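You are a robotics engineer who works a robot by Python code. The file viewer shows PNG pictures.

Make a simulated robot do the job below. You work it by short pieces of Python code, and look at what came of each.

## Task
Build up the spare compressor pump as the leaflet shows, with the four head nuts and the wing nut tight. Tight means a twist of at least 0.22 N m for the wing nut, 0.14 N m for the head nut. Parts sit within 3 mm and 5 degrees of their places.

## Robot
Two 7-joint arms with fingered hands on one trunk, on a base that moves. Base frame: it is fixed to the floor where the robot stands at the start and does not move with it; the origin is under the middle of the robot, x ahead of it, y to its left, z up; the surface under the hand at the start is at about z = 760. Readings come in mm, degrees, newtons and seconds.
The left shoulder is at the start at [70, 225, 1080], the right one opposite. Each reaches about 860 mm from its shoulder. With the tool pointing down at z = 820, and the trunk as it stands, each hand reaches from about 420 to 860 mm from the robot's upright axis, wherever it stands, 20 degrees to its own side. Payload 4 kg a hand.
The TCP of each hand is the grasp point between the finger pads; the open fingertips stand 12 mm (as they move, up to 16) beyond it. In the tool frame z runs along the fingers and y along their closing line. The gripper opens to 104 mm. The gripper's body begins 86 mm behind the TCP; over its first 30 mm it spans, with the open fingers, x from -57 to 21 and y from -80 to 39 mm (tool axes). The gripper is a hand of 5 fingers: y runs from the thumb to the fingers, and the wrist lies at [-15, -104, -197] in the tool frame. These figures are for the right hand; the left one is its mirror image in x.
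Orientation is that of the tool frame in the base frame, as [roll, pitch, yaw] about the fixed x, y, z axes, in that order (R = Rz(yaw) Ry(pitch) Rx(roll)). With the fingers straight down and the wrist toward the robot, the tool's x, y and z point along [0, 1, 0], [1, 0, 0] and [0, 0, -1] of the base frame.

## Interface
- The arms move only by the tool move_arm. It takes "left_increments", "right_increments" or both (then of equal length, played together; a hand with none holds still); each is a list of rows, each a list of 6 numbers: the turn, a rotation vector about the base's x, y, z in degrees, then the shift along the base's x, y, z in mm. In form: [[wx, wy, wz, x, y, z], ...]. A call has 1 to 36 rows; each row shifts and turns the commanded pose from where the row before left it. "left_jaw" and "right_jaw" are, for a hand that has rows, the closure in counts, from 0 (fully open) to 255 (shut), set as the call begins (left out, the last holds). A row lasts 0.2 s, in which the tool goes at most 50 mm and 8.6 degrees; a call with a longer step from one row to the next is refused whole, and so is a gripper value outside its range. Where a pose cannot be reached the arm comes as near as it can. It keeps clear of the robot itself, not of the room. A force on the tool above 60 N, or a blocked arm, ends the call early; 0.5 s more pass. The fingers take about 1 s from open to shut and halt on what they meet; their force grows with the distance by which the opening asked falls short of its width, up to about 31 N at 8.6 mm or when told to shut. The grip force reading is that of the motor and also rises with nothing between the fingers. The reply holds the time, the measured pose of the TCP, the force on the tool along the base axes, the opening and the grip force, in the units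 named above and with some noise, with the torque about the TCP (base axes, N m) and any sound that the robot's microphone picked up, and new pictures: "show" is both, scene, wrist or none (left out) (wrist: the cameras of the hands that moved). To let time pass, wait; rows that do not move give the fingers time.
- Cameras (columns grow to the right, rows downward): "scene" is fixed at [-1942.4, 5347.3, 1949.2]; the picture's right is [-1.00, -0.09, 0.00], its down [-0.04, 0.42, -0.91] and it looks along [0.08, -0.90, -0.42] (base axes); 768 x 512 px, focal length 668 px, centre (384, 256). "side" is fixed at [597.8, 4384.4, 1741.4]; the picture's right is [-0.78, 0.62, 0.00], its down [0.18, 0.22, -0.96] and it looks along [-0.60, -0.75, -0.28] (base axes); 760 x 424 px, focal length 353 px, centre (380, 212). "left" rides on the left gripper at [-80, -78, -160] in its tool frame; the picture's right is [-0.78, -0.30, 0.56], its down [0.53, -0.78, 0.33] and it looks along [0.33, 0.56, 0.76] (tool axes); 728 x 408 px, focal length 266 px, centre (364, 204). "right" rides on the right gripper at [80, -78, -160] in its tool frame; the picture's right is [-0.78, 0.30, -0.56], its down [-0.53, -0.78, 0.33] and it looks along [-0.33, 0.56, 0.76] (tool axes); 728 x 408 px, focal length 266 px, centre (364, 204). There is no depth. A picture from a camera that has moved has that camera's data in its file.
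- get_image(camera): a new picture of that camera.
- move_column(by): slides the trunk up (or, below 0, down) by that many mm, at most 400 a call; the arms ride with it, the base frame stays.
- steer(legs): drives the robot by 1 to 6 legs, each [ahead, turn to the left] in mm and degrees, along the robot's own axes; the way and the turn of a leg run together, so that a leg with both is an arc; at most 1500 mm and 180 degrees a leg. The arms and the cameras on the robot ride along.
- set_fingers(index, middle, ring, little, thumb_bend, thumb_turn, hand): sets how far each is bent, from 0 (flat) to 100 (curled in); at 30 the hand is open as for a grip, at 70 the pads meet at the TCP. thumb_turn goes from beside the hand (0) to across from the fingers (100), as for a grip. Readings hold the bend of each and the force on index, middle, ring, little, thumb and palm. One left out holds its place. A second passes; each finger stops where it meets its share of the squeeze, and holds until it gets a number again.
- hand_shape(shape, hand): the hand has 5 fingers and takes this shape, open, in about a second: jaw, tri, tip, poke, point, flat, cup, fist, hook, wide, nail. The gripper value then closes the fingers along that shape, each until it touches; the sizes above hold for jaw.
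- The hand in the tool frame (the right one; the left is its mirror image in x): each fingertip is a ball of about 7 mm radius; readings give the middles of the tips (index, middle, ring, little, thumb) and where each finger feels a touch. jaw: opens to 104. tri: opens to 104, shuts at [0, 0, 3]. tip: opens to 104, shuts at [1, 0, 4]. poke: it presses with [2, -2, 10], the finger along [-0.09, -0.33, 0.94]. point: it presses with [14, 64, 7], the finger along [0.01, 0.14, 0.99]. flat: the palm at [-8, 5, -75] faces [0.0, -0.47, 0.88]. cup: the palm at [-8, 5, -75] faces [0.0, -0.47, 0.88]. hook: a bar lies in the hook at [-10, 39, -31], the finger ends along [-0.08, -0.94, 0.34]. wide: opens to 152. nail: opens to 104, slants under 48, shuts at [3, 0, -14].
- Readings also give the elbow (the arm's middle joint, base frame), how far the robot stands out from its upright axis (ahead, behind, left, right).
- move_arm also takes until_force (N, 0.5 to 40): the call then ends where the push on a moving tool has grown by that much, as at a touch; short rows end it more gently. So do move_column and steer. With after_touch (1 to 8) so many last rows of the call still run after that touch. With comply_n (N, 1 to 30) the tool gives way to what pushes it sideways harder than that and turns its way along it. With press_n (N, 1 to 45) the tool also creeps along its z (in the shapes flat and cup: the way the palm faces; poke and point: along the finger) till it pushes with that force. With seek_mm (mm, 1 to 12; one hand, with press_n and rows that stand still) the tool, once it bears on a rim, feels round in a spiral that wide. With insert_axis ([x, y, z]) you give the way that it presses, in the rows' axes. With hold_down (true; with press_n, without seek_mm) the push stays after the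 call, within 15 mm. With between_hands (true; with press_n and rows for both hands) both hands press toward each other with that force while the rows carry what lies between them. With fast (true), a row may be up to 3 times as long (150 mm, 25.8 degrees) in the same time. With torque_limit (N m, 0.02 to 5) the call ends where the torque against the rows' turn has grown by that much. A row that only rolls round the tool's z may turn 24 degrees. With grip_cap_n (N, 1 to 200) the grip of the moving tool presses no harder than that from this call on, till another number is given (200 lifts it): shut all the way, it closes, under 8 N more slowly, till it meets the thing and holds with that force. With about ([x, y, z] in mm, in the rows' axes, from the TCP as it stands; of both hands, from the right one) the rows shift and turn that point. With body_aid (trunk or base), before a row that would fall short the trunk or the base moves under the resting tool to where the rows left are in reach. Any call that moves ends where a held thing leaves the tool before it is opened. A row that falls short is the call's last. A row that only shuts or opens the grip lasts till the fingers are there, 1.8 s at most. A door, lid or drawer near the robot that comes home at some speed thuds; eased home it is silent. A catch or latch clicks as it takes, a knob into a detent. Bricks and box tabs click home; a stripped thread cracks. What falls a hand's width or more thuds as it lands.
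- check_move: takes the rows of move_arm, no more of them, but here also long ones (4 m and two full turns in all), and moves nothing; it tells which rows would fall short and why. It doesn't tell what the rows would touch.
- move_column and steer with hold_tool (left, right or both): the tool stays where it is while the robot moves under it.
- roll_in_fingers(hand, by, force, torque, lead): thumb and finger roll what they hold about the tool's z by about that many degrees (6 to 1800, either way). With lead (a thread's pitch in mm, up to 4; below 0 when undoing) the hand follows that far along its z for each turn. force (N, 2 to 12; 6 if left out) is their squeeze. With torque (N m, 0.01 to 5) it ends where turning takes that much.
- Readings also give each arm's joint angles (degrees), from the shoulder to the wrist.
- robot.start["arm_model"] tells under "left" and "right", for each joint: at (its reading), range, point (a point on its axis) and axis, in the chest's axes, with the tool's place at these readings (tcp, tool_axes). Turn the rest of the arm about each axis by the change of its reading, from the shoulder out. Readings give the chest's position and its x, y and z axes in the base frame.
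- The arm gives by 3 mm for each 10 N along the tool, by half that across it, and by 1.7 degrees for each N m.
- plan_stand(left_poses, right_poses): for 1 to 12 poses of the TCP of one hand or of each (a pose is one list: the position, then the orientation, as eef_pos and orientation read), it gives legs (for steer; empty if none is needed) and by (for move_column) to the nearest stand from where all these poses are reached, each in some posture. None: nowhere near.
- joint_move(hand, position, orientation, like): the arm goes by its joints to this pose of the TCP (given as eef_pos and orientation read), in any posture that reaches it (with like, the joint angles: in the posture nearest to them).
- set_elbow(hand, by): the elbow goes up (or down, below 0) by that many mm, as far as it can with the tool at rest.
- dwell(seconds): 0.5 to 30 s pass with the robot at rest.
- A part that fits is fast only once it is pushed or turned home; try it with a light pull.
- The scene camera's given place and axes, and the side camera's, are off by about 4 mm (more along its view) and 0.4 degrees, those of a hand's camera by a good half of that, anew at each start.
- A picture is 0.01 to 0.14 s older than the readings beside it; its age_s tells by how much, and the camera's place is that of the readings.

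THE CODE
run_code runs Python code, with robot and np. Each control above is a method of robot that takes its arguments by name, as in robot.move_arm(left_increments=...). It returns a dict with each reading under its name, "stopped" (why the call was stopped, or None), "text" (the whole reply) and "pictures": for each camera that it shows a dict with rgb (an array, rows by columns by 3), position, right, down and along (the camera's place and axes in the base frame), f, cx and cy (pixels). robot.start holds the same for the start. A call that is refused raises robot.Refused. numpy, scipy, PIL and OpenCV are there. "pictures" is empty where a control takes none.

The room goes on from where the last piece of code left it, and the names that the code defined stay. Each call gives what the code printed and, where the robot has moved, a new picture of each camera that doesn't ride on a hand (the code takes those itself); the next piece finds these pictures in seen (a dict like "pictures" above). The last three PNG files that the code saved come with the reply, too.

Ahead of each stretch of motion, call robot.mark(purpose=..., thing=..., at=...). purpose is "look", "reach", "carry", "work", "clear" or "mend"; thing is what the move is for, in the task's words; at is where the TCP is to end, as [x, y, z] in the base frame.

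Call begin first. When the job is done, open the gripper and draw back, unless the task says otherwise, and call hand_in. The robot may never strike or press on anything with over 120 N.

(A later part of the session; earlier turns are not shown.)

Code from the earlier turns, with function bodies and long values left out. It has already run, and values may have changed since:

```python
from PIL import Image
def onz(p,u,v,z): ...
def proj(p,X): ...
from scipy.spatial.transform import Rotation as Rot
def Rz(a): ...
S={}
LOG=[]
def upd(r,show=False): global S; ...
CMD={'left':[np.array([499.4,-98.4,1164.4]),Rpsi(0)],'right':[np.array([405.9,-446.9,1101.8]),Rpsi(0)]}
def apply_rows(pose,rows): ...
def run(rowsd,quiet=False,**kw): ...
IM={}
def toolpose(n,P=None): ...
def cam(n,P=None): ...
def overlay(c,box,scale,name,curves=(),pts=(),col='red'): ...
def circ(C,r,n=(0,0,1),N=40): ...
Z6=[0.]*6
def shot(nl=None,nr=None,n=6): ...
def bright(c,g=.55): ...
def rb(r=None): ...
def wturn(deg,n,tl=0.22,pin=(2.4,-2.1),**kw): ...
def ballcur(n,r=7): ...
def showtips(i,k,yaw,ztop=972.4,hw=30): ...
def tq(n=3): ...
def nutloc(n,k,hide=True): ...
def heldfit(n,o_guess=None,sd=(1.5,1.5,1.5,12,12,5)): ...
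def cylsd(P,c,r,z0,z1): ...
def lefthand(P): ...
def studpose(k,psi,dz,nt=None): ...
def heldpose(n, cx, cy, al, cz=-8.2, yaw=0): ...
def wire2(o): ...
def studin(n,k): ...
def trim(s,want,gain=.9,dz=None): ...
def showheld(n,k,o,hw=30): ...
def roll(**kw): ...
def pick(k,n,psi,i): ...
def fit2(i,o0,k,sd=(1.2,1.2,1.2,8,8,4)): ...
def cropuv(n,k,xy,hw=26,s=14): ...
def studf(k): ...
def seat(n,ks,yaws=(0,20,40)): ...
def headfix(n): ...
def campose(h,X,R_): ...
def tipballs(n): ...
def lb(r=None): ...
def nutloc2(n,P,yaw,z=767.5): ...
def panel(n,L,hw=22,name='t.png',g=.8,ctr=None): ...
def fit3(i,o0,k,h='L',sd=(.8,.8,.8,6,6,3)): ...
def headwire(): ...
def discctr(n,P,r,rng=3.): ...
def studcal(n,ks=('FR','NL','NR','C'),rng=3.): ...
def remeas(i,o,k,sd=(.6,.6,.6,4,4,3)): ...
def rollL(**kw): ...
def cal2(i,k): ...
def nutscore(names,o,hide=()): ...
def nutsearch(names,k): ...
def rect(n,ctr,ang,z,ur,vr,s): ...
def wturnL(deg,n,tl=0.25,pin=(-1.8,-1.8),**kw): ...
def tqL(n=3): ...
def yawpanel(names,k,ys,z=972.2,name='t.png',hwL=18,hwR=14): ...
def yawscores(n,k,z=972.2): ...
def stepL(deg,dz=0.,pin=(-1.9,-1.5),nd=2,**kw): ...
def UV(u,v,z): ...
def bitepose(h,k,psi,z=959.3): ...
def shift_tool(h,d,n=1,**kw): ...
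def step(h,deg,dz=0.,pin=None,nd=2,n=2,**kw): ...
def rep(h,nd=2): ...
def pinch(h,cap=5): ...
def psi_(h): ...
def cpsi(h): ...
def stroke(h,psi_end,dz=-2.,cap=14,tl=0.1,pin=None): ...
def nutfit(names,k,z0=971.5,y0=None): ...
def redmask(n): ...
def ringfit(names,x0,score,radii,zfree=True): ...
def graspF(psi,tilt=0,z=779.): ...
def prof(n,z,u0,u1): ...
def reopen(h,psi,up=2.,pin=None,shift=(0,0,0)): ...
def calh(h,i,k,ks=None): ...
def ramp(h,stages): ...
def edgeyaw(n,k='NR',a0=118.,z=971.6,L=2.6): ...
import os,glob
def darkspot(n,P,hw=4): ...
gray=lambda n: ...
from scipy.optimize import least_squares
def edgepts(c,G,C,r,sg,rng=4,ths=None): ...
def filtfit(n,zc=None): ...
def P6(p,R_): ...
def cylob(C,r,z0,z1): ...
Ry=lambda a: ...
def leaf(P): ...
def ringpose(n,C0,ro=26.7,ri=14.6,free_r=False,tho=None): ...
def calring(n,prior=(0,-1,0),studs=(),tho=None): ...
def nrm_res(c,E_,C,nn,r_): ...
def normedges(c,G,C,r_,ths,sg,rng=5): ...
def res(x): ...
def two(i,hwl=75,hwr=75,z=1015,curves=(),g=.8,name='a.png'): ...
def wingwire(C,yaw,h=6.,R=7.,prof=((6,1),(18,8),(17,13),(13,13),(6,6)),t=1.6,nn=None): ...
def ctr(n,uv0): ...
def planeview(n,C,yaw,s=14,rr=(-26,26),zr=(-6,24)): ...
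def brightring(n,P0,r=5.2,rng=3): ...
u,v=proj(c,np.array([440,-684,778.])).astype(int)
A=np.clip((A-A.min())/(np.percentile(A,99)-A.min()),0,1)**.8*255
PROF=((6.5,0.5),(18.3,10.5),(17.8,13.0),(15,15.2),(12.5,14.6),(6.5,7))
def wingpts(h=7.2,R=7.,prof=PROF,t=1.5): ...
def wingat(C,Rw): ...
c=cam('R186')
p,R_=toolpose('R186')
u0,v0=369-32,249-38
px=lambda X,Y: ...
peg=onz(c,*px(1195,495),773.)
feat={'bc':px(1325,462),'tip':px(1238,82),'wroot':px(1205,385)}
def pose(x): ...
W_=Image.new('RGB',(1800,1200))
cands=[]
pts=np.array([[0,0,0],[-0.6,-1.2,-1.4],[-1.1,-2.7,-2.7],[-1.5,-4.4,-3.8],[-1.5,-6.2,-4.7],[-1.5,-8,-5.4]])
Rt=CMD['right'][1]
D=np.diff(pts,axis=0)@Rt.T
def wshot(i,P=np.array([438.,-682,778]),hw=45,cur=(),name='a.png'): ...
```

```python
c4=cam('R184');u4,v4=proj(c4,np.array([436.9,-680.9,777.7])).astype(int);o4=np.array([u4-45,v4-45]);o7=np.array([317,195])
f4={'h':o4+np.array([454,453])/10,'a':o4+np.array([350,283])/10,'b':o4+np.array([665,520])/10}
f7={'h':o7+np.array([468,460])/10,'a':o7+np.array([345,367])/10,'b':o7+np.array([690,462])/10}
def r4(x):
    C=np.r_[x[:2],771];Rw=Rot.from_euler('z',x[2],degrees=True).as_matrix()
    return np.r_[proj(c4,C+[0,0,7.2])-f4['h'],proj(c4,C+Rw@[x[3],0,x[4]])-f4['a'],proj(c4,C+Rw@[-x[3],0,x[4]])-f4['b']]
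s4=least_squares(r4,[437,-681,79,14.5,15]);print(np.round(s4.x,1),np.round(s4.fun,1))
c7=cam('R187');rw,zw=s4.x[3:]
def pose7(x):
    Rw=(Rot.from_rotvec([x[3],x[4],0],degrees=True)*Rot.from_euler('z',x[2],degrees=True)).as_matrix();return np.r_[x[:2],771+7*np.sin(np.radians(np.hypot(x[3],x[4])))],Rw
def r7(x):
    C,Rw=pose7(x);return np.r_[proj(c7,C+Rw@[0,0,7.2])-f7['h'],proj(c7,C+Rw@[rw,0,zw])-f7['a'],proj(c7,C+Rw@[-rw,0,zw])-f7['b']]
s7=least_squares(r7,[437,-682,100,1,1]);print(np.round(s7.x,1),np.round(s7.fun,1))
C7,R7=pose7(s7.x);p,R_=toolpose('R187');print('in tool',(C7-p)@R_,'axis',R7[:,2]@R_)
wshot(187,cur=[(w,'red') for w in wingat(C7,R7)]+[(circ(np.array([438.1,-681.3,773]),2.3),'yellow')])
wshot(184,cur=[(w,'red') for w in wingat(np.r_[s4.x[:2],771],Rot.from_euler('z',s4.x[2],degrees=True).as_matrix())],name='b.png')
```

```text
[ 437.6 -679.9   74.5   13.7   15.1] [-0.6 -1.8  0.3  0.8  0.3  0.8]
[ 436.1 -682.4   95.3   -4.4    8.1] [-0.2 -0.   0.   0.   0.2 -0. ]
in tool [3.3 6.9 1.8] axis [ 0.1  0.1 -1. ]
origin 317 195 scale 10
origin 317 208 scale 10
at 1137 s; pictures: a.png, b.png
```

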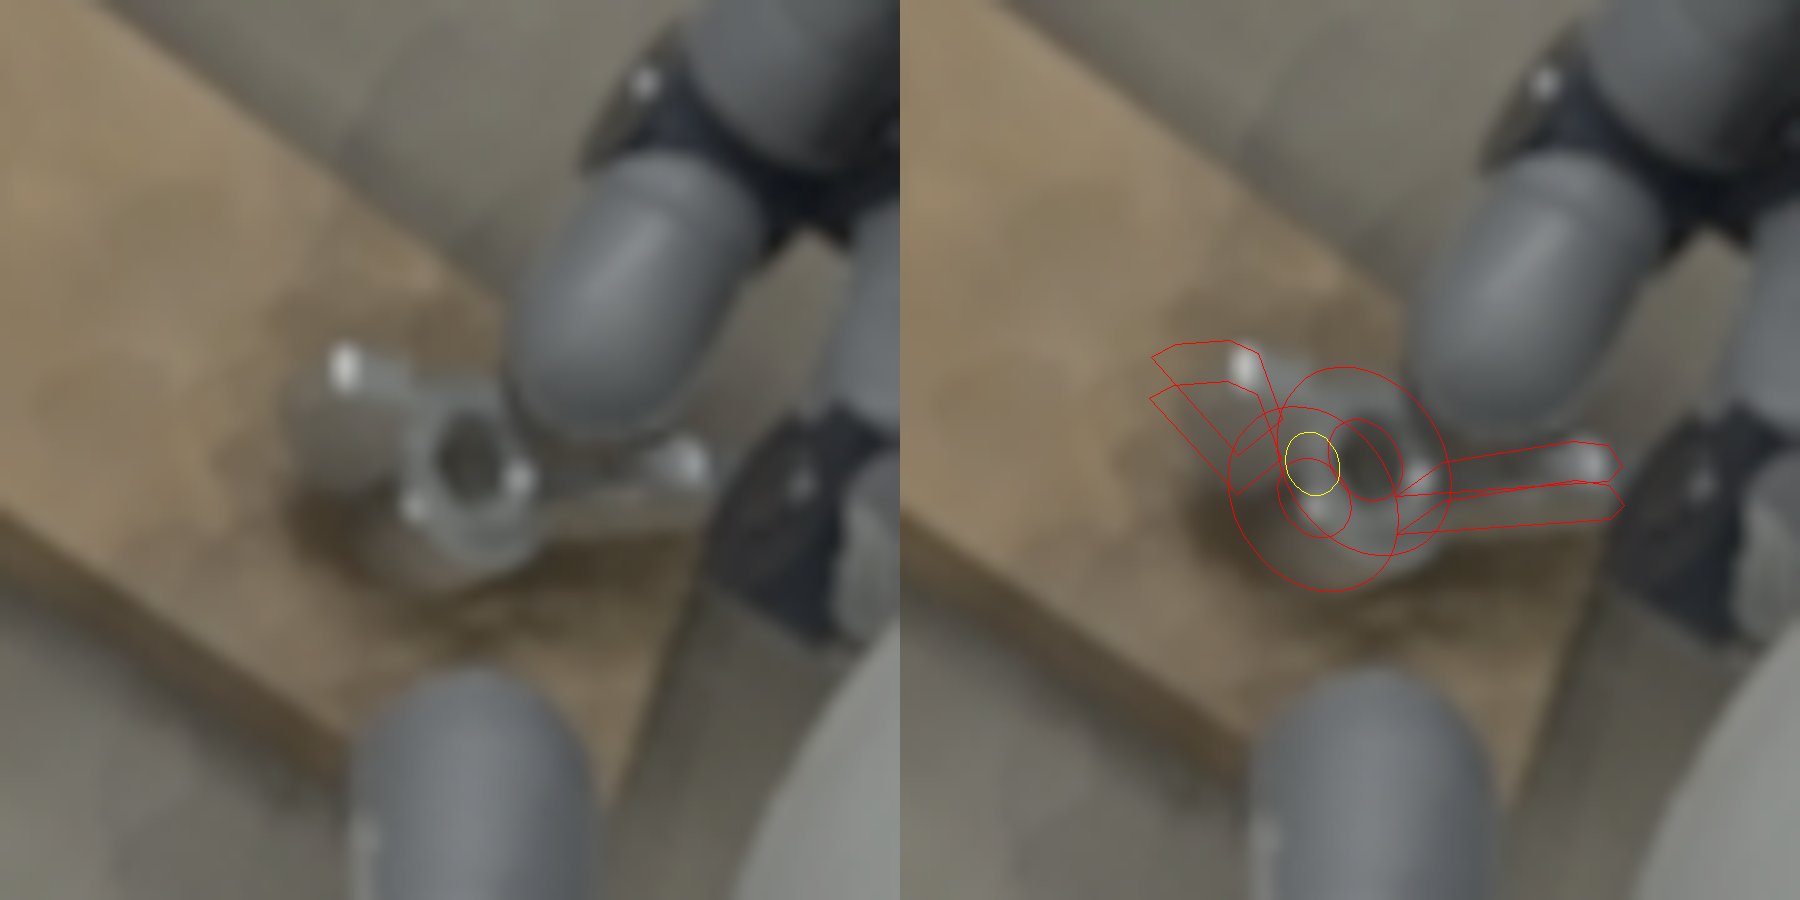

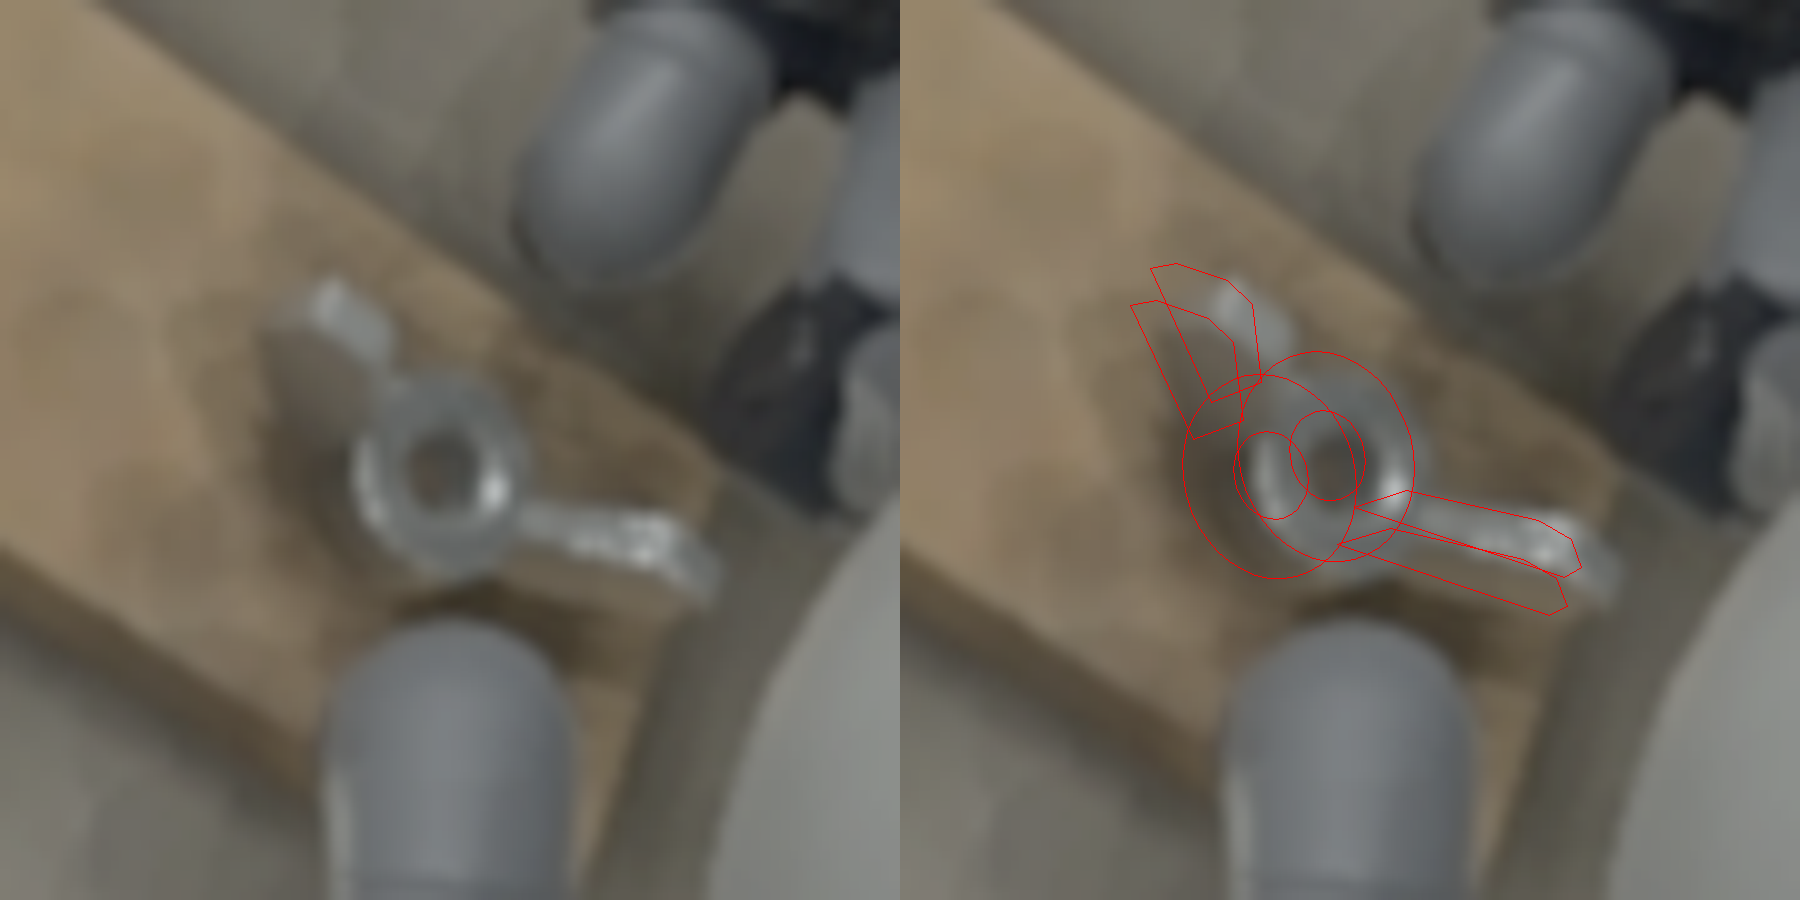

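```python
C4=onz(c4,*f4['h'],778.2)-[0,0,7.2]
def r4(x):
    Rw=Rot.from_euler('z',x[0],degrees=True).as_matrix()
    return np.r_[proj(c4,C4+Rw@[x[1],0,x[3]])-f4['a'],proj(c4,C4+Rw@[-x[2],0,x[3]])-f4['b']]
s4=least_squares(r4,[79,14,14,15]);print(C4,np.round(s4.x,1),np.round(s4.fun,1))
def r7(x):
    C,Rw=pose7(x);return np.r_[proj(c7,C+Rw@[0,0,7.2])-f7['h'],proj(c7,C+Rw@[s4.x[1],0,s4.x[3]])-f7['a'],proj(c7,C+Rw@[-s4.x[2],0,s4.x[3]])-f7['b']]
s7=least_squares(r7,[437,-682,100,1,1]);print(np.round(s7.x,1),np.round(s7.fun,1))
W_=Image.new('RGB',(1800,1200))
for j,n in enumerate(['R184','R186','R187']):
    W_.paste(rect(n,[437.5,-672],80,771,(-30,45),(-37.5,37.5),8),(600*j,0));W_.paste(rect(n,[437.5,-681],80,778.2,(-25,25),(-25,25),12),(600*j,600))
W_.save('a.png')
```

```text
[ 436.6 -680.6  771. ] [74.5 15.8 11.1 17.1] [-0.  0. -0. -0.]
[ 437.5 -683.2   95.9   -2.2    0.7] [ 0.5  0.   0.  -0.  -0.5 -0. ]
at 1137 s; pictures: a.png
```

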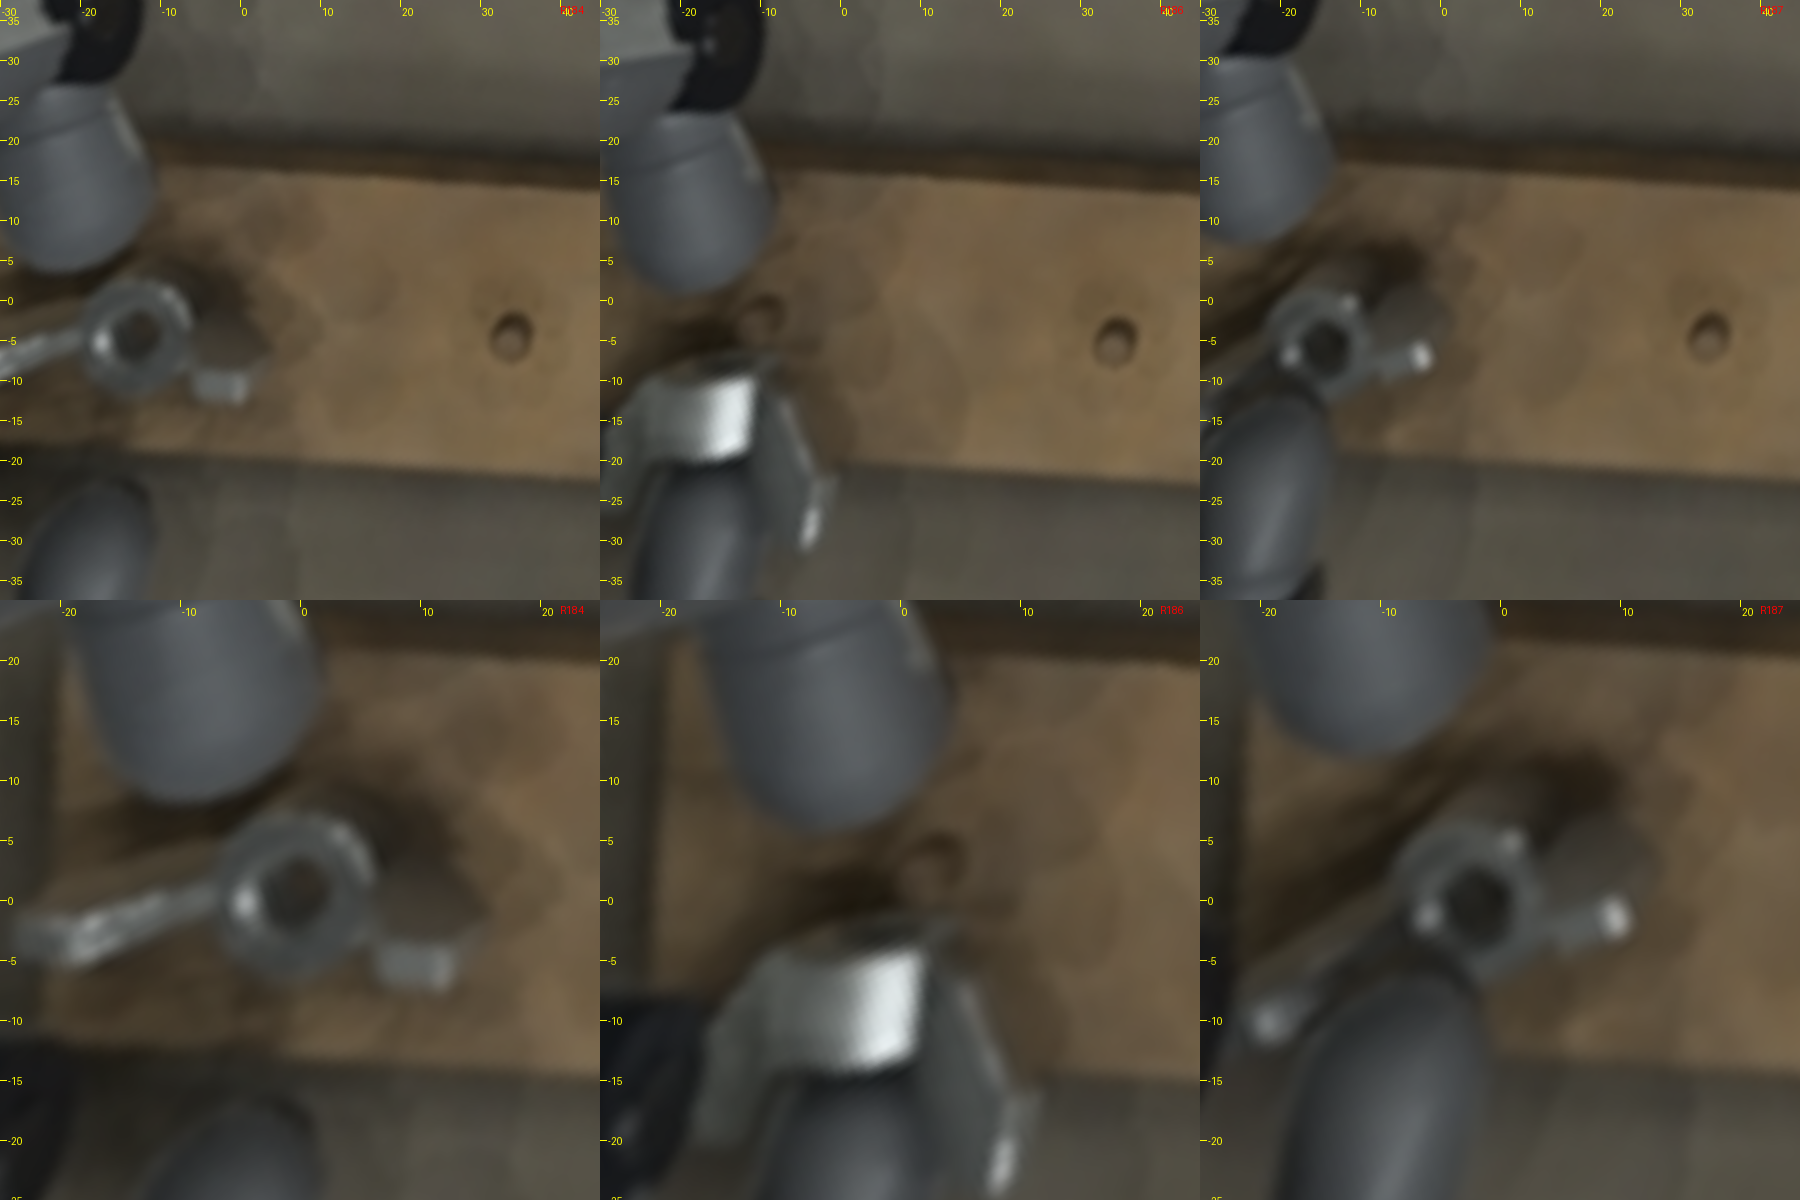

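```python
robot.mark(purpose='reach',thing='wing nut',at=[437.5,-685.2,764.])
CMD['right']=apply_rows(CMD['right'],[Z6]);p,R_=toolpose('R187')
Pn=np.array([437.6,-682.6,0]);Rn=Rz(12)@R_ if False else Rot.from_euler('z',12,degrees=True).as_matrix()@R_
d=Pn-Rn@[2.3,0.2,0]-p;d[2]=-1.0;print(d)
run({'right':[[0,0,12*x,*map(float,d*x)] for x in (.25,.4,.35)]})
print(S['right_fingertips'])
shot(nr='R188',n=10)
Pw=brightring('R188',np.array([437.6,-682.6,778.2]),rng=4);p,R_=toolpose('R188');print(Pw,'in tool',(Pw-p)@R_)
wshot(188,cur=[(circ(Pw,7),'red'),(circ(Pw,3),'red')])
```

```text
[ 8.7 -0.4 -1. ]
right t 1137.6 pos [438.3, -687.1, 771.8] cmd [ 437.8 -684.3  773.5] rpy [-179.7, -0.1, 92.4] F [-0.2, 0.8, -0.9] T [0.02, -0.01, -0.02] 
  w 19.4 gf 0.0 [0.0, 0.0, 0.0, 0.0, 0.0, 0.0] q [53.5, 57.2, -55.0, 73.9, 86.7, -54.0, -26.5] el [46.4, -586.7, 988.2] chest z 1094.9
  >> right joints allow a turn about the tool's z of: [170.0, -60.0]
[[2.3, 17.0, -12.8], [-9.3, -4.4, -46.8], [-24.7, -7.2, -55.0], [-35.8, -8.1, -61.9], [1.9, -16.9, -14.6]]
[ 437.6 -682.2  778.2] in tool [ 4.1 -0.9 -5.9]
origin 314 206 scale 10
at 1138 s; pictures: scene, side, a.png
```

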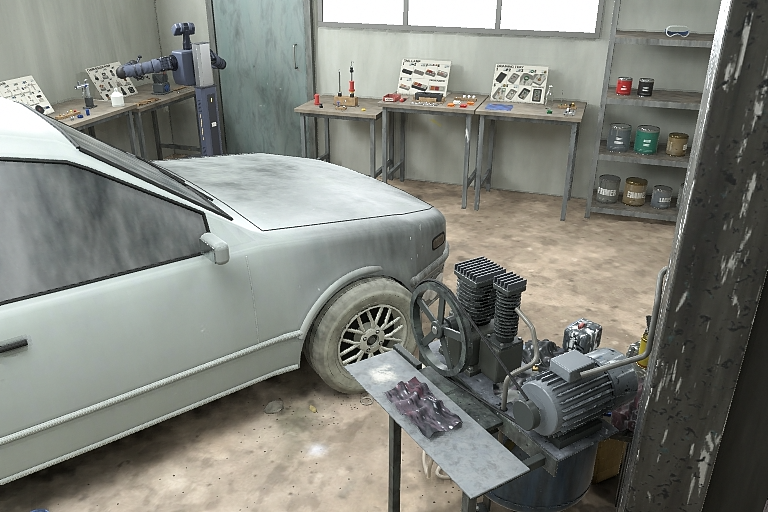

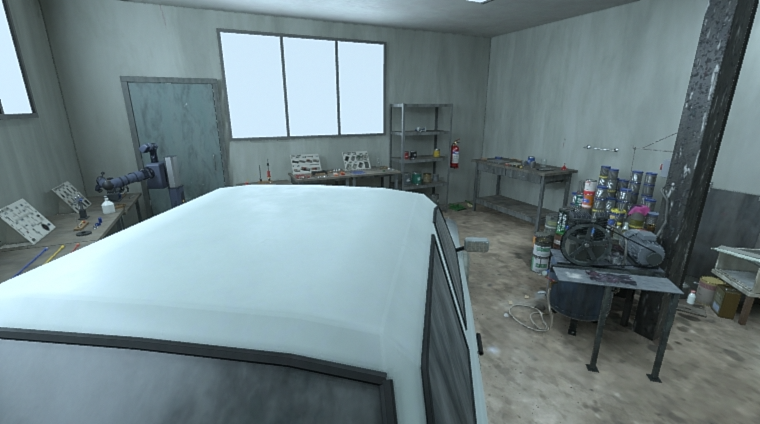

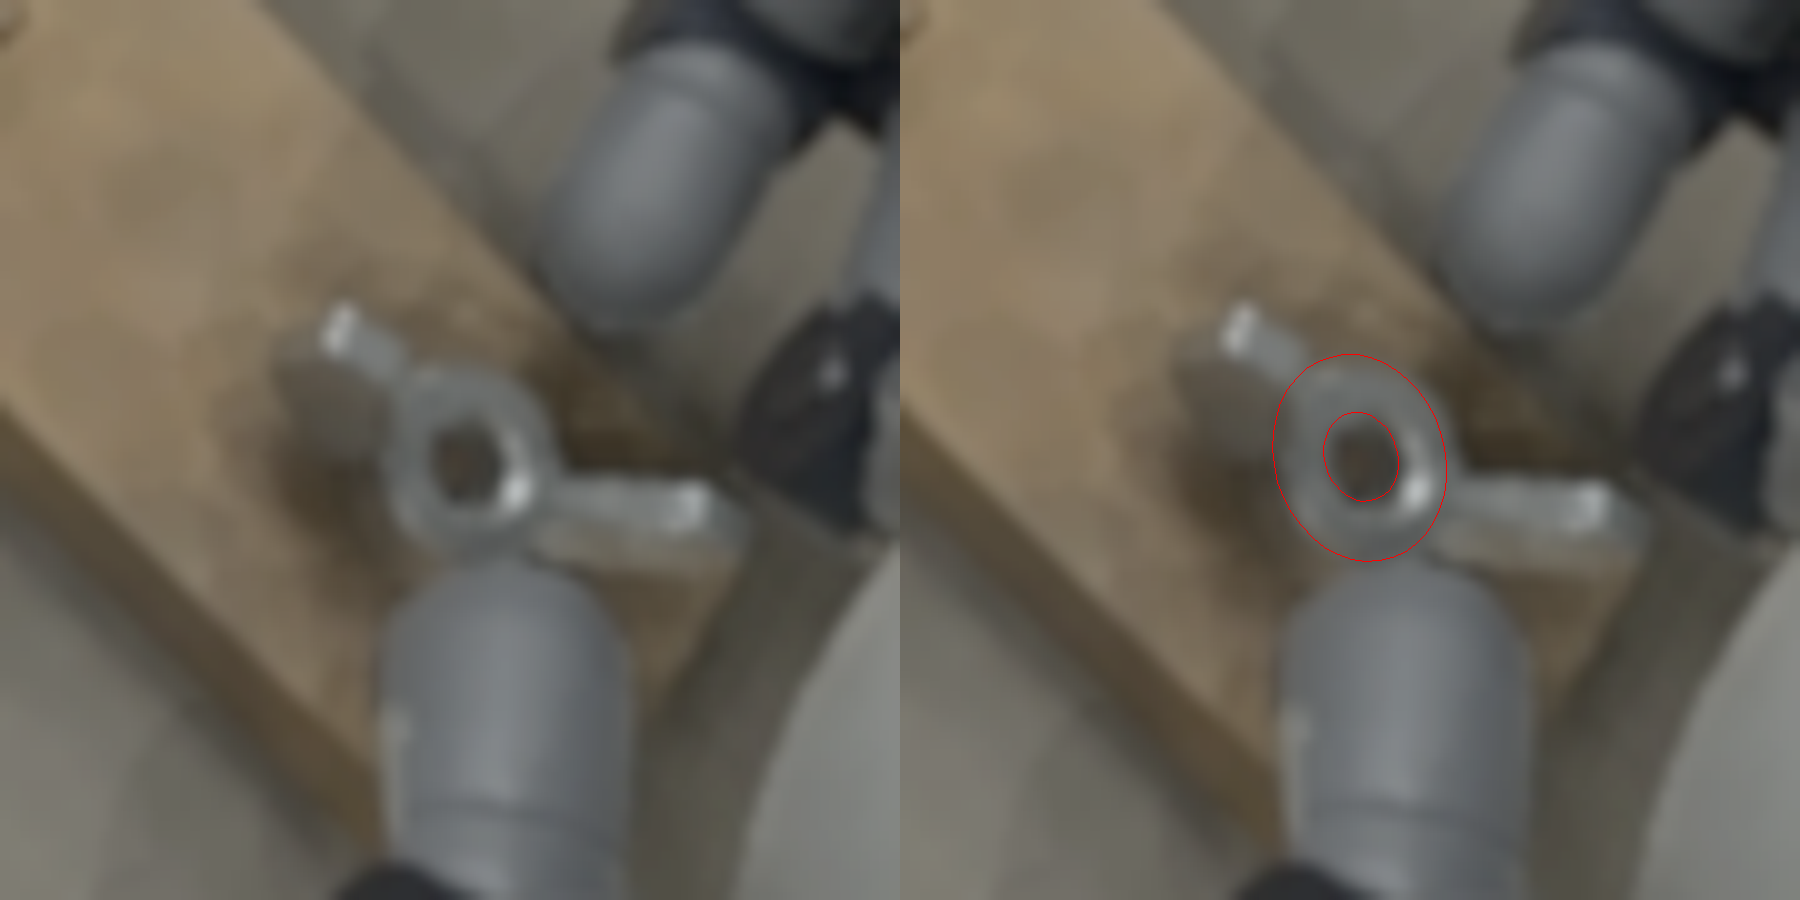

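```python
for l in LOG:
    if 'right_eef_pos' in l and l['right_eef_pos'][2]<782 and l['right_shape']=='nail' and l['time']<1100 and l['right_eef_pos'][1]<-480:
        print(l['time'],l['right_eef_pos'],'%.0f'%(l['right_orientation'][2]-90),l['right_contact_force'],l['right_grip_width'],l['right_finger forces'][0],l['right_finger forces'][4],l.get('right_touch') and (l['right_touch'][0],l['right_touch'][4]))
```

```text
215.7 [468.8, -531.1, 774.5] 24 [-0.3, -0.3, -0.4] 19.3 0.1 0.0 None
217.1 [469.6, -530.8, 764.7] 24 [-0.3, 0.0, 0.6] 19.3 0.0 0.0 None
218.8 [469.8, -531.1, 765.2] 24 [0.4, 0.1, 2.6] 8.8 4.7 5.3 ([1.4, 5.4, -9.4], [0.9, -7.7, -8.7])
368.6 [464.3, -564.2, 770.8] 21 [0.0, -0.3, 0.5] 20.0 0.0 0.1 None
370.2 [464.9, -564.4, 763.5] 21 [0.5, 0.3, 0.2] 20.0 0.1 0.1 None
372.3 [463.7, -563.1, 763.9] 21 [-0.5, -0.3, 3.6] 9.7 4.2 5.1 ([1.6, 5.5, -9.7], [1.9, -8.1, -11.3])
474.1 [454.3, -608.2, 769.1] -44 [-0.8, 0.0, -0.1] 18.7 0.0 0.0 None
475.7 [454.7, -608.7, 764.1] -44 [0.3, -1.7, 2.5] 19.3 2.8 0.0 ([5.8, 13.0, -7.0], None)
477.0 [454.2, -607.9, 762.5] -44 [0.4, -0.7, 3.3] 11.4 5.8 3.4 ([2.9, 9.8, -9.9], [2.6, -6.6, -14.3])
579.9 [443.4, -641.3, 769.9] -48 [0.6, 0.6, 0.9] 18.4 0.0 0.1 None
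581.4 [446.3, -641.8, 762.6] -48 [0.6, 0.4, 1.6] 18.7 1.5 0.1 ([6.1, 11.5, -7.2], None)
582.9 [445.6, -641.2, 762.6] -48 [-0.2, -0.9, 3.9] 9.8 6.3 4.4 ([2.2, 9.0, -10.4], [3.2, -6.8, -13.6])
at 1138 s; pictures: none, as the robot has not moved
```

```python
b=CMD['right'][1]@np.array([1.2,-0.5,0])
run({'right':[[0,0,0,b[0]*.6,b[1]*.6,-2.6],[0,0,0,b[0]*.4,b[1]*.4,-2.6],[0,0,0,0,0,-1.6],[0,0,0,0,0,-0.8]]});print(S['right_finger forces'])
shot(nr='R189',n=8)
Pw=brightring('R189',np.array([437.6,-682.6,778.2]),rng=4);p,R_=toolpose('R189');q=(Pw-p)@R_;print(Pw,'in tool',q)
if abs(q[0]-2.5)<1.8 and abs(q[1]+0.2)<1.8 and S['right_eef_pos'][2]<765.6:
    run({'right':[Z6]*4},quiet=True,right_jaw=255,grip_cap_n=5)
    for i in range(5):
        if min(S['right_finger forces'][0],S['right_finger forces'][4])>3: break
        upd(robot.dwell(seconds=0.5))
    rb();wshot(190)
else: wshot(189,cur=[(circ(Pw,7),'red'),(circ(Pw,3),'red')])
```

```text
right t 1138.9 pos [437.4, -685.3, 765.4] cmd [ 437.2 -683.1  765.9] rpy [-179.8, -0.3, 92.3] F [0.1, -0.8, 0.0] T [0.01, -0.02, 0.02] 
  w 19.4 gf 0.1 [0.0, 0.0, 0.1, 0.0, 0.0, 0.1] q [52.6, 57.0, -55.1, 74.0, 86.5, -53.1, -26.5] el [50.9, -588.1, 985.8] chest z 1094.9
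  >> right joints allow a turn about the tool's z of: [170.0, -60.0]
[0.0, 0.0, 0.1, 0.0, 0.0, 0.1]
[ 437.8 -683.6  778.2] in tool [  1.4  -0.1 -13.1]
  >> left_mean force: [0.1, -0.05, 0.24] | right_mean force: [0.37, -0.01, 0.18] | right_touch: [[3.2, 5.3, -11.6], -, -, -, [0.6, -8.1, -12.5]] | right joints allow a turn about the tool's z of: [170.0, -60.0]
t 1140.4 pos [437.8, -685.2, 765.8] yaw [-179.8, -0.3, 92.3] F [1.1, -0.5, 0.3] T [-0.03, 0.01, 0.0] w 9.4 gf 4.7 [4.7, 0.0, 0.1, 0.0, 3.9, 0.0] 
   tips [2.3, 10.2, -13.8] [3.1, -12.9, -15.5] touch [[3.2, 5.3, -11.6], None, None, None, [0.6, -8.1, -12.5]] None
origin 322 204 scale 10
at 1140 s; pictures: scene, side, a.png
```

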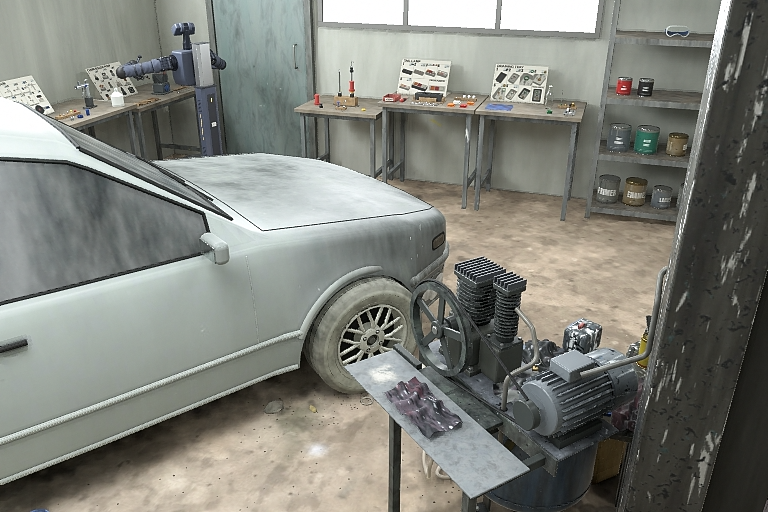

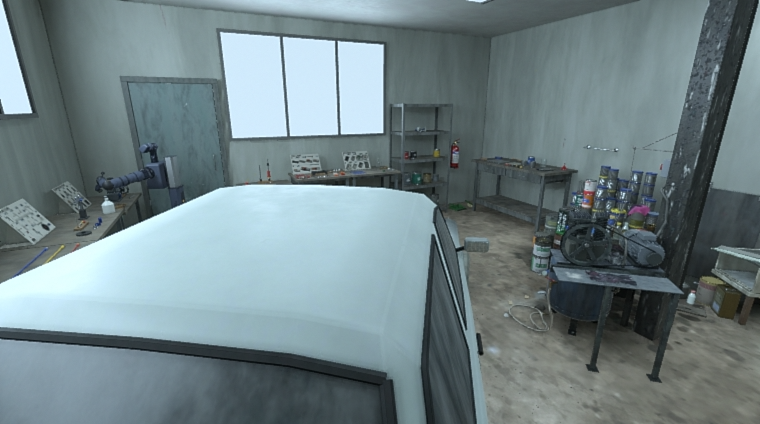

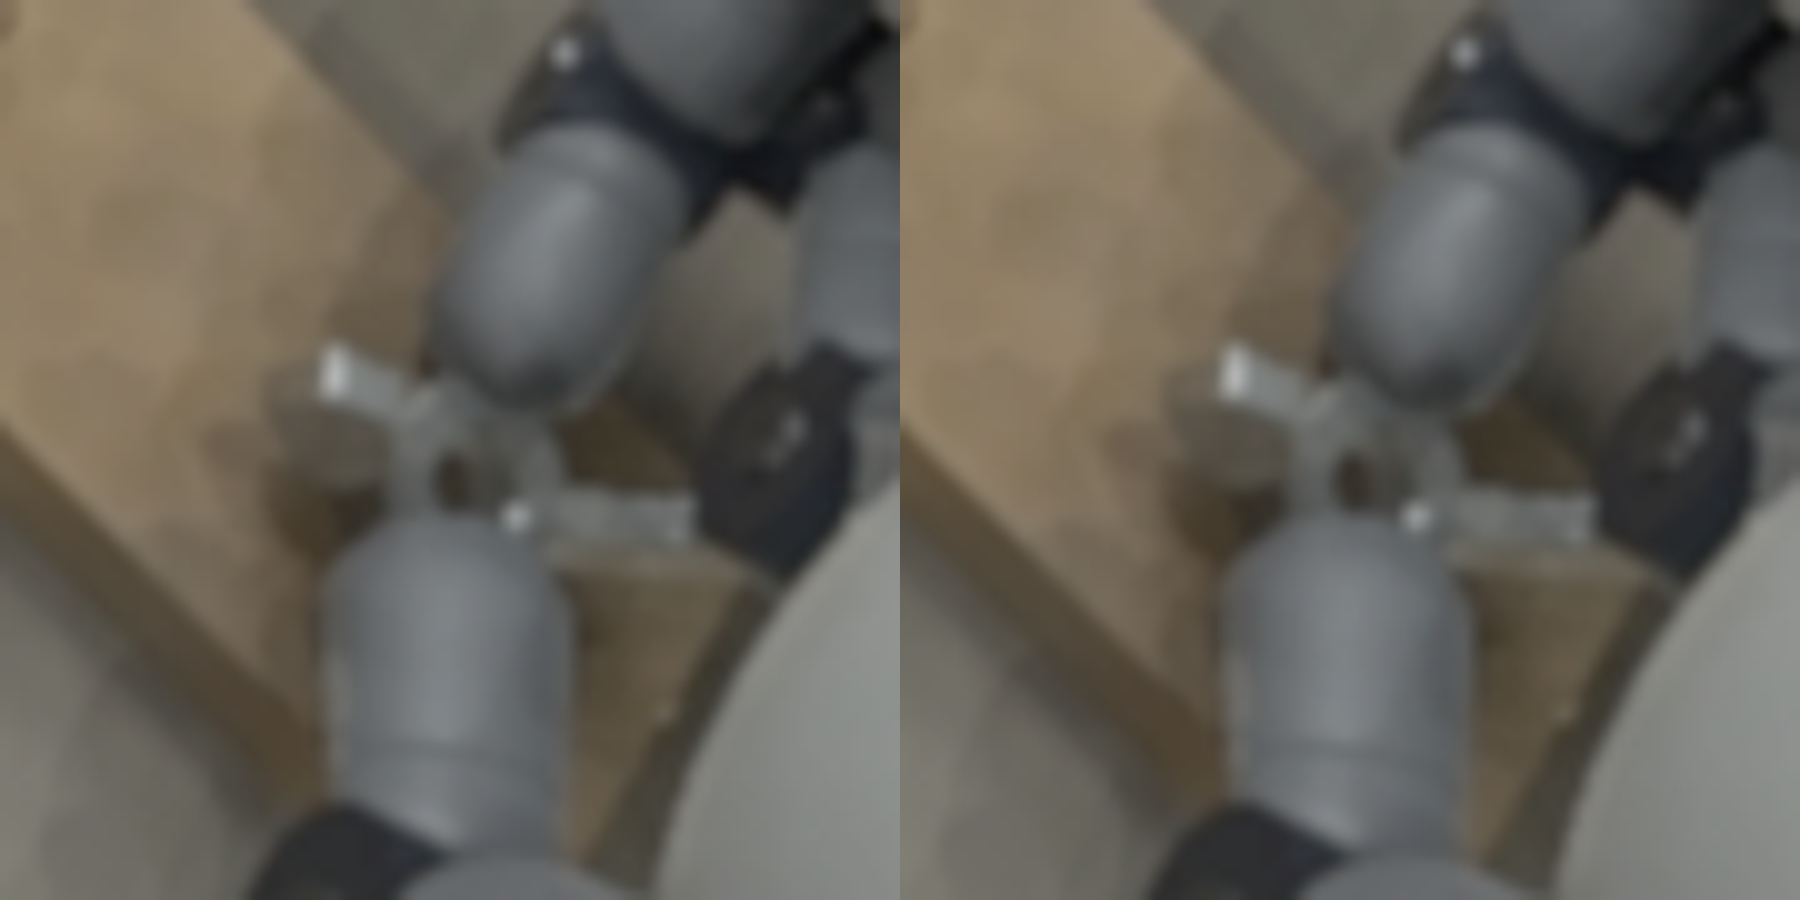

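```python
run({'right':[Z6]*3},quiet=True,press_n=3);rb()
robot.mark(purpose='carry',thing='wing nut',at=[544.,-412.,1024.])
run({'right':[[0,0,0,0,0,3],[0,0,0,0,0,5],[0,0,0,0,0,6]]},quiet=True);rb()
wshot(191,P=CMD['right'][0]+[0,2,12])
```

```text
>> left_mean force: [0.21, -0.06, 0.24] | right_mean force: [0.29, -0.01, 1.67] | right_touch: [[3.1, 6.7, -12.1], -, -, -, [0.6, -6.7, -11.8]] | right joints allow a turn about the tool's z of: [170.0, -60.0]
t 1141.1 pos [438.3, -684.7, 763.9] yaw [-179.8, -0.2, 92.3] F [-0.3, -0.3, 2.2] T [0.01, 0.02, 0.01] w 9.5 gf 5.0 [4.9, 0.0, 0.0, 0.0, 5.2, 0.0] 
   tips [2.3, 10.2, -13.8] [3.1, -12.9, -15.5] touch [[3.1, 6.7, -12.1], None, None, None, [0.6, -6.7, -11.8]] None
  >> right_touch: [[3.1, 4.1, -7.8], -, -, -, [2.0, -8.8, -8.2]] | right joints allow a turn about the tool's z of: [170.0, -60.0]
t 1142.2 pos [438.1, -684.1, 778.0] yaw [-179.8, -0.2, 92.3] F [-0.7, -0.7, 0.4] T [-0.05, -0.02, -0.02] w 8.4 gf 2.9 [2.1, 0.0, 0.1, 0.0, 2.4, 0.1] 
   tips [3.8, 10.2, -14.2] [3.3, -13.8, -15.3] touch [[3.1, 4.1, -7.8], None, None, None, [2.0, -8.8, -8.2]] None
origin 323 204 scale 10
at 1142 s; pictures: scene, side, a.png
```

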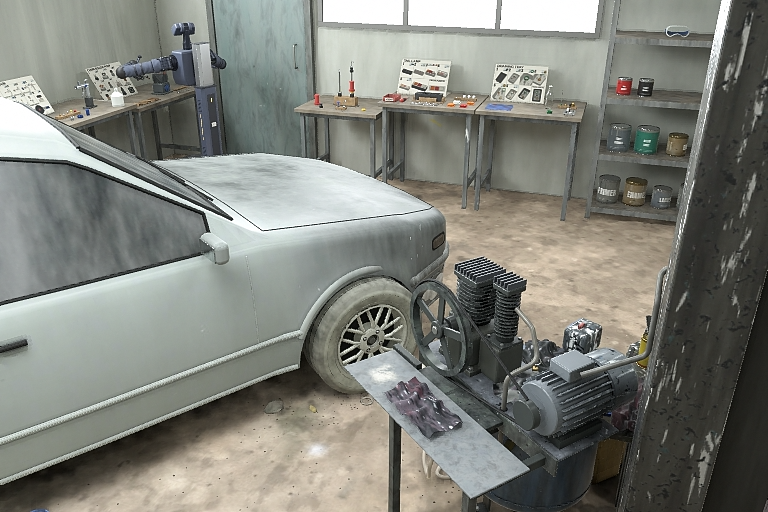

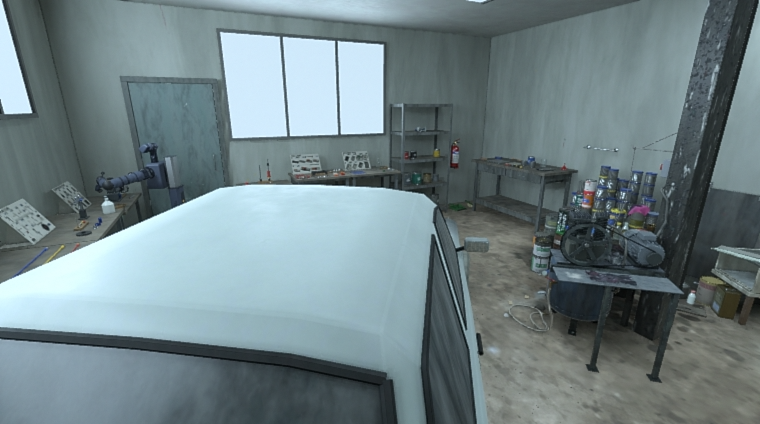

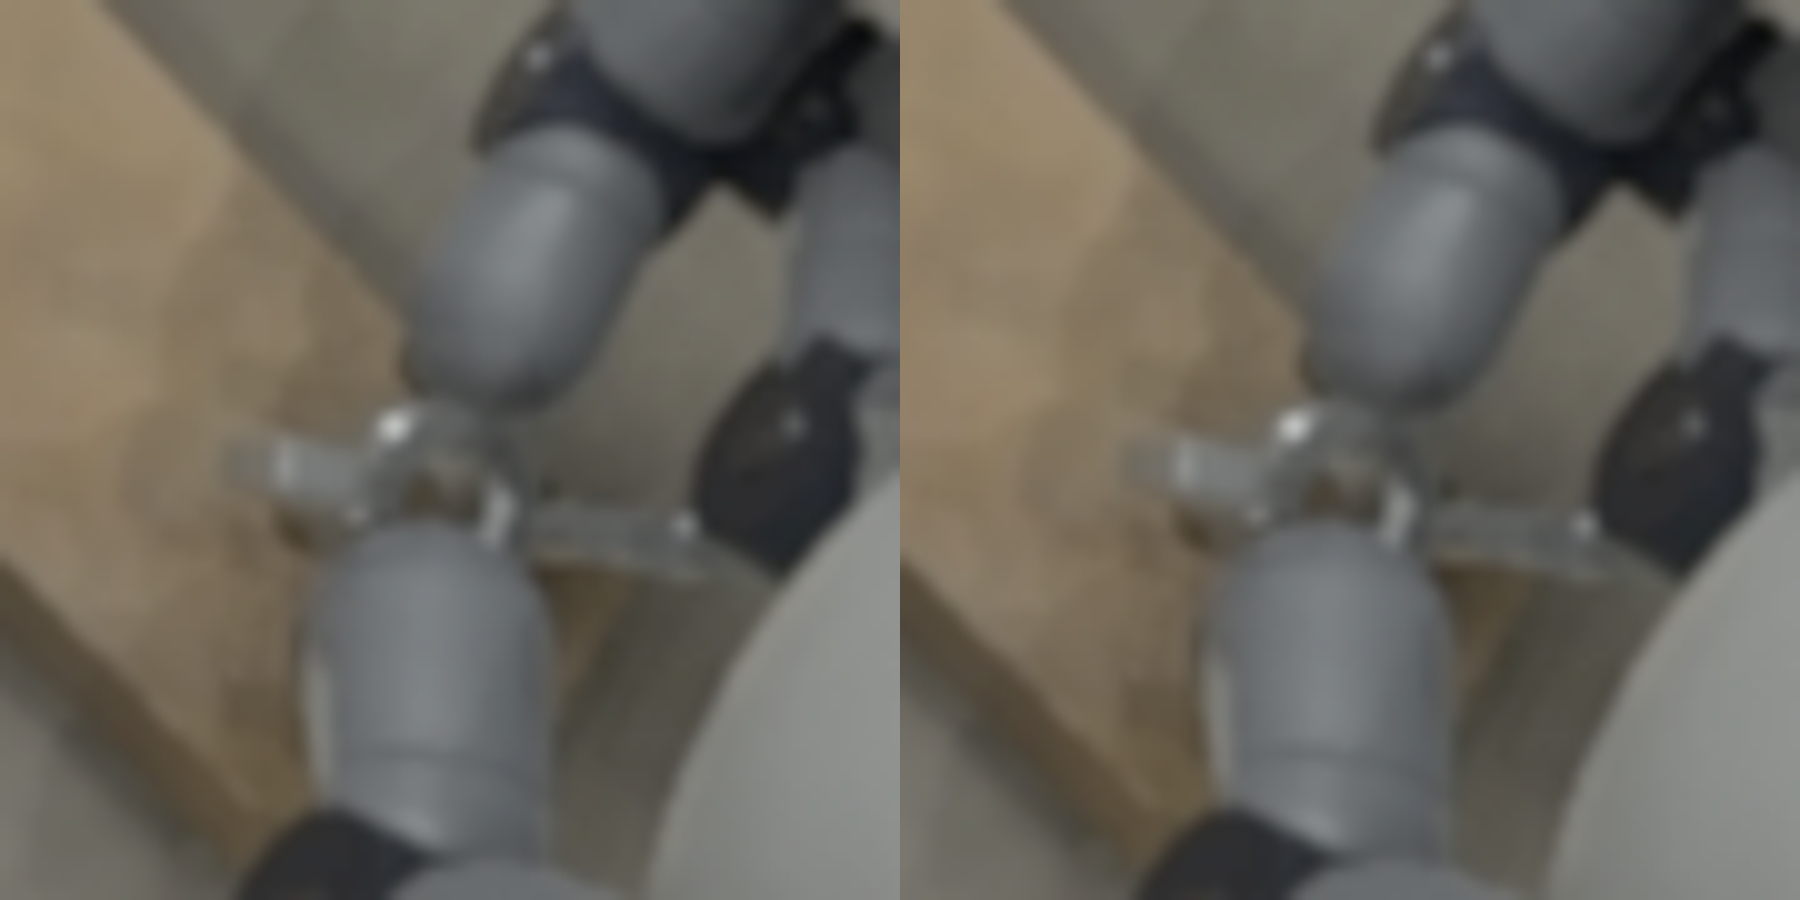

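```python
for a,b in ((218,228),(372,382),(476,485),(582,607)):
    print('--')
    for l in LOG:
        if a<=l['time']<=b:
            h='right' if l['time']<591 else 'left';t=l.get(h+'_touch')
            print(l['time'],h[0],l[h+'_eef_pos'],'%.0f'%(l[h+'_orientation'][2]-90),l[h+'_contact_force'][2],'w',l[h+'_grip_width'],l[h+'_finger forces'][0],l[h+'_finger forces'][4],t and (t[0],t[4]),str(l['stopped'] or '')[:40])
```

```text
--
218.8 r [469.8, -531.1, 765.2] 24 2.6 w 8.8 4.7 5.3 ([1.4, 5.4, -9.4], [0.9, -7.7, -8.7]) 
219.8 r [468.5, -531.5, 788.1] 24 -0.1 w 8.3 4.2 3.9 ([-0.8, 4.6, -7.7], [-1.5, -8.1, -7.7]) 
222.7 r [569.6, -452.6, 983.2] 28 0.2 w 8.3 3.9 3.9 ([-1.5, 5.1, -7.5], [-1.1, -8.1, -7.9]) 
223.9 r [570.9, -447.7, 977.8] 28 0.8 w 8.3 3.9 3.9 ([-0.9, 5.1, -7.5], [-1.4, -8.0, -8.6]) 
224.6 r [569.9, -450.3, 975.9] 28 0.8 w 8.3 3.9 3.9 ([-0.5, 5.0, -8.4], [-1.3, -7.8, -8.2]) 
225.8 r [569.5, -450.1, 972.7] 28 -0.1 w 8.3 3.9 4.0 ([-0.9, 5.2, -8.3], [-0.9, -9.1, -8.0]) 
227.3 r [571.4, -449.5, 967.9] 28 2.0 w 8.7 5.8 3.7 ([-1.1, 4.5, -8.1], [-1.5, -8.1, -8.0]) 
--
372.3 r [463.7, -563.1, 763.9] 21 3.6 w 9.7 4.2 5.1 ([1.6, 5.5, -9.7], [1.9, -8.1, -11.3]) 
373.4 r [463.9, -563.9, 783.7] 21 -0.1 w 8.5 4.9 5.1 ([0.1, 4.8, -7.7], [0.7, -7.3, -8.5]) 
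376.4 r [523.5, -367.1, 981.2] 56 0.7 w 8.2 4.7 5.0 ([-1.6, 4.3, -7.8], [-0.8, -7.9, -8.3]) 
376.8 r [519.7, -368.7, 976.9] 56 0.5 w 8.2 4.7 5.0 ([-0.6, 5.1, -8.6], [-0.7, -7.7, -8.1]) 
377.3 r [519.0, -367.5, 975.1] 56 0.4 w 8.2 4.7 4.9 ([-0.9, 5.5, -7.3], [-0.8, -8.2, -7.5]) 
379.1 r [519.3, -368.4, 971.2] 56 0.2 w 0.0 0.0 0.0 None stopped in row 6 (right hand): the held 
380.1 r [519.4, -368.4, 971.2] 56 -0.6 w 19.5 0.0 0.0 None 
380.6 r [521.5, -368.9, 965.8] 56 0.1 w 19.5 0.0 0.1 None 
--
477.0 r [454.2, -607.9, 762.5] -44 3.3 w 11.4 5.8 3.4 ([2.9, 9.8, -9.9], [2.6, -6.6, -14.3]) 
478.0 r [453.6, -607.6, 782.7] -44 0.4 w 10.8 2.9 2.9 ([1.8, 6.2, -12.2], [1.6, -7.6, -12.9]) 
480.9 r [505.0, -437.4, 975.5] -44 -0.4 w 9.1 3.7 3.5 ([2.2, 5.9, -10.6], [2.6, -7.5, -12.2]) 
481.7 r [503.6, -435.8, 975.8] -44 -0.4 w 8.8 3.4 3.5 ([1.0, 5.0, -9.8], [2.6, -7.9, -12.0]) 
483.9 r [505.2, -435.4, 967.1] -44 0.0 w 8.1 3.6 3.4 ([-1.3, 4.6, -8.4], [-1.3, -8.5, -6.1]) 
--
582.9 r [445.6, -641.2, 762.6] -48 3.9 w 9.8 6.3 4.4 ([2.2, 9.0, -10.4], [3.2, -6.8, -13.6]) 
583.8 r [445.0, -640.7, 782.3] -48 -0.1 w 9.0 3.7 3.8 ([2.3, 5.9, -11.5], [2.2, -7.4, -13.6]) 
587.4 r [585.4, -388.0, 976.1] -30 0.6 w 7.6 4.2 4.2 ([0.4, 5.4, -9.3], [3.0, -7.5, -12.4]) 
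588.1 r [585.6, -387.0, 975.6] -30 -0.3 w 7.6 4.3 4.2 ([0.7, 5.3, -9.0], [2.7, -8.7, -12.2]) 
588.5 r [584.6, -384.7, 975.8] -30 -0.3 w 7.6 4.2 4.2 ([1.2, 4.5, -8.7], [2.8, -7.8, -12.1]) 
590.5 r [584.3, -386.4, 971.2] -30 0.0 w 0.1 0.0 0.0 None stopped in row 8 (right hand): the held 
591.6 l [612.9, -261.4, 898.2] -24 0.3 w 100.0 0.0 0.0 None 
594.9 l [577.3, -187.3, 774.3] 6 0.0 w 20.0 0.0 0.0 None 
595.6 l [577.7, -183.9, 757.4] 6 0.1 w 20.0 0.1 0.0 None 
597.3 l [577.1, -185.8, 753.0] 6 4.1 w 20.2 3.5 0.6 ([-6.4, 15.1, -6.6], [-2.1, -17.8, -7.2]) 
598.4 l [577.1, -186.0, 753.1] 6 3.4 w 10.6 5.3 2.5 ([-3.8, 10.0, -10.2], [-3.3, -7.3, -13.2]) 
600.0 l [577.0, -184.9, 772.5] 6 0.1 w 8.5 3.7 3.6 ([-2.5, 4.7, -10.7], [-4.0, -8.3, -12.1]) 
603.1 l [587.6, -382.3, 978.7] -30 -0.8 w 9.1 4.4 4.5 ([-1.0, 4.7, -10.2], [-2.7, -7.8, -12.2]) 
603.5 l [585.6, -382.9, 972.7] -30 -0.4 w 9.1 4.4 4.3 ([-0.8, 5.5, -10.3], [-2.0, -7.8, -12.0]) 
604.2 l [586.9, -381.7, 969.3] -30 1.8 w 8.9 1.1 1.0 ([-1.5, 4.1, -9.1], [-3.4, -9.5, -9.2]) 
605.9 l [588.2, -383.6, 964.4] -30 -0.1 w 17.4 0.0 0.0 None
at 1142 s; pictures: none, as the robot has not moved
```

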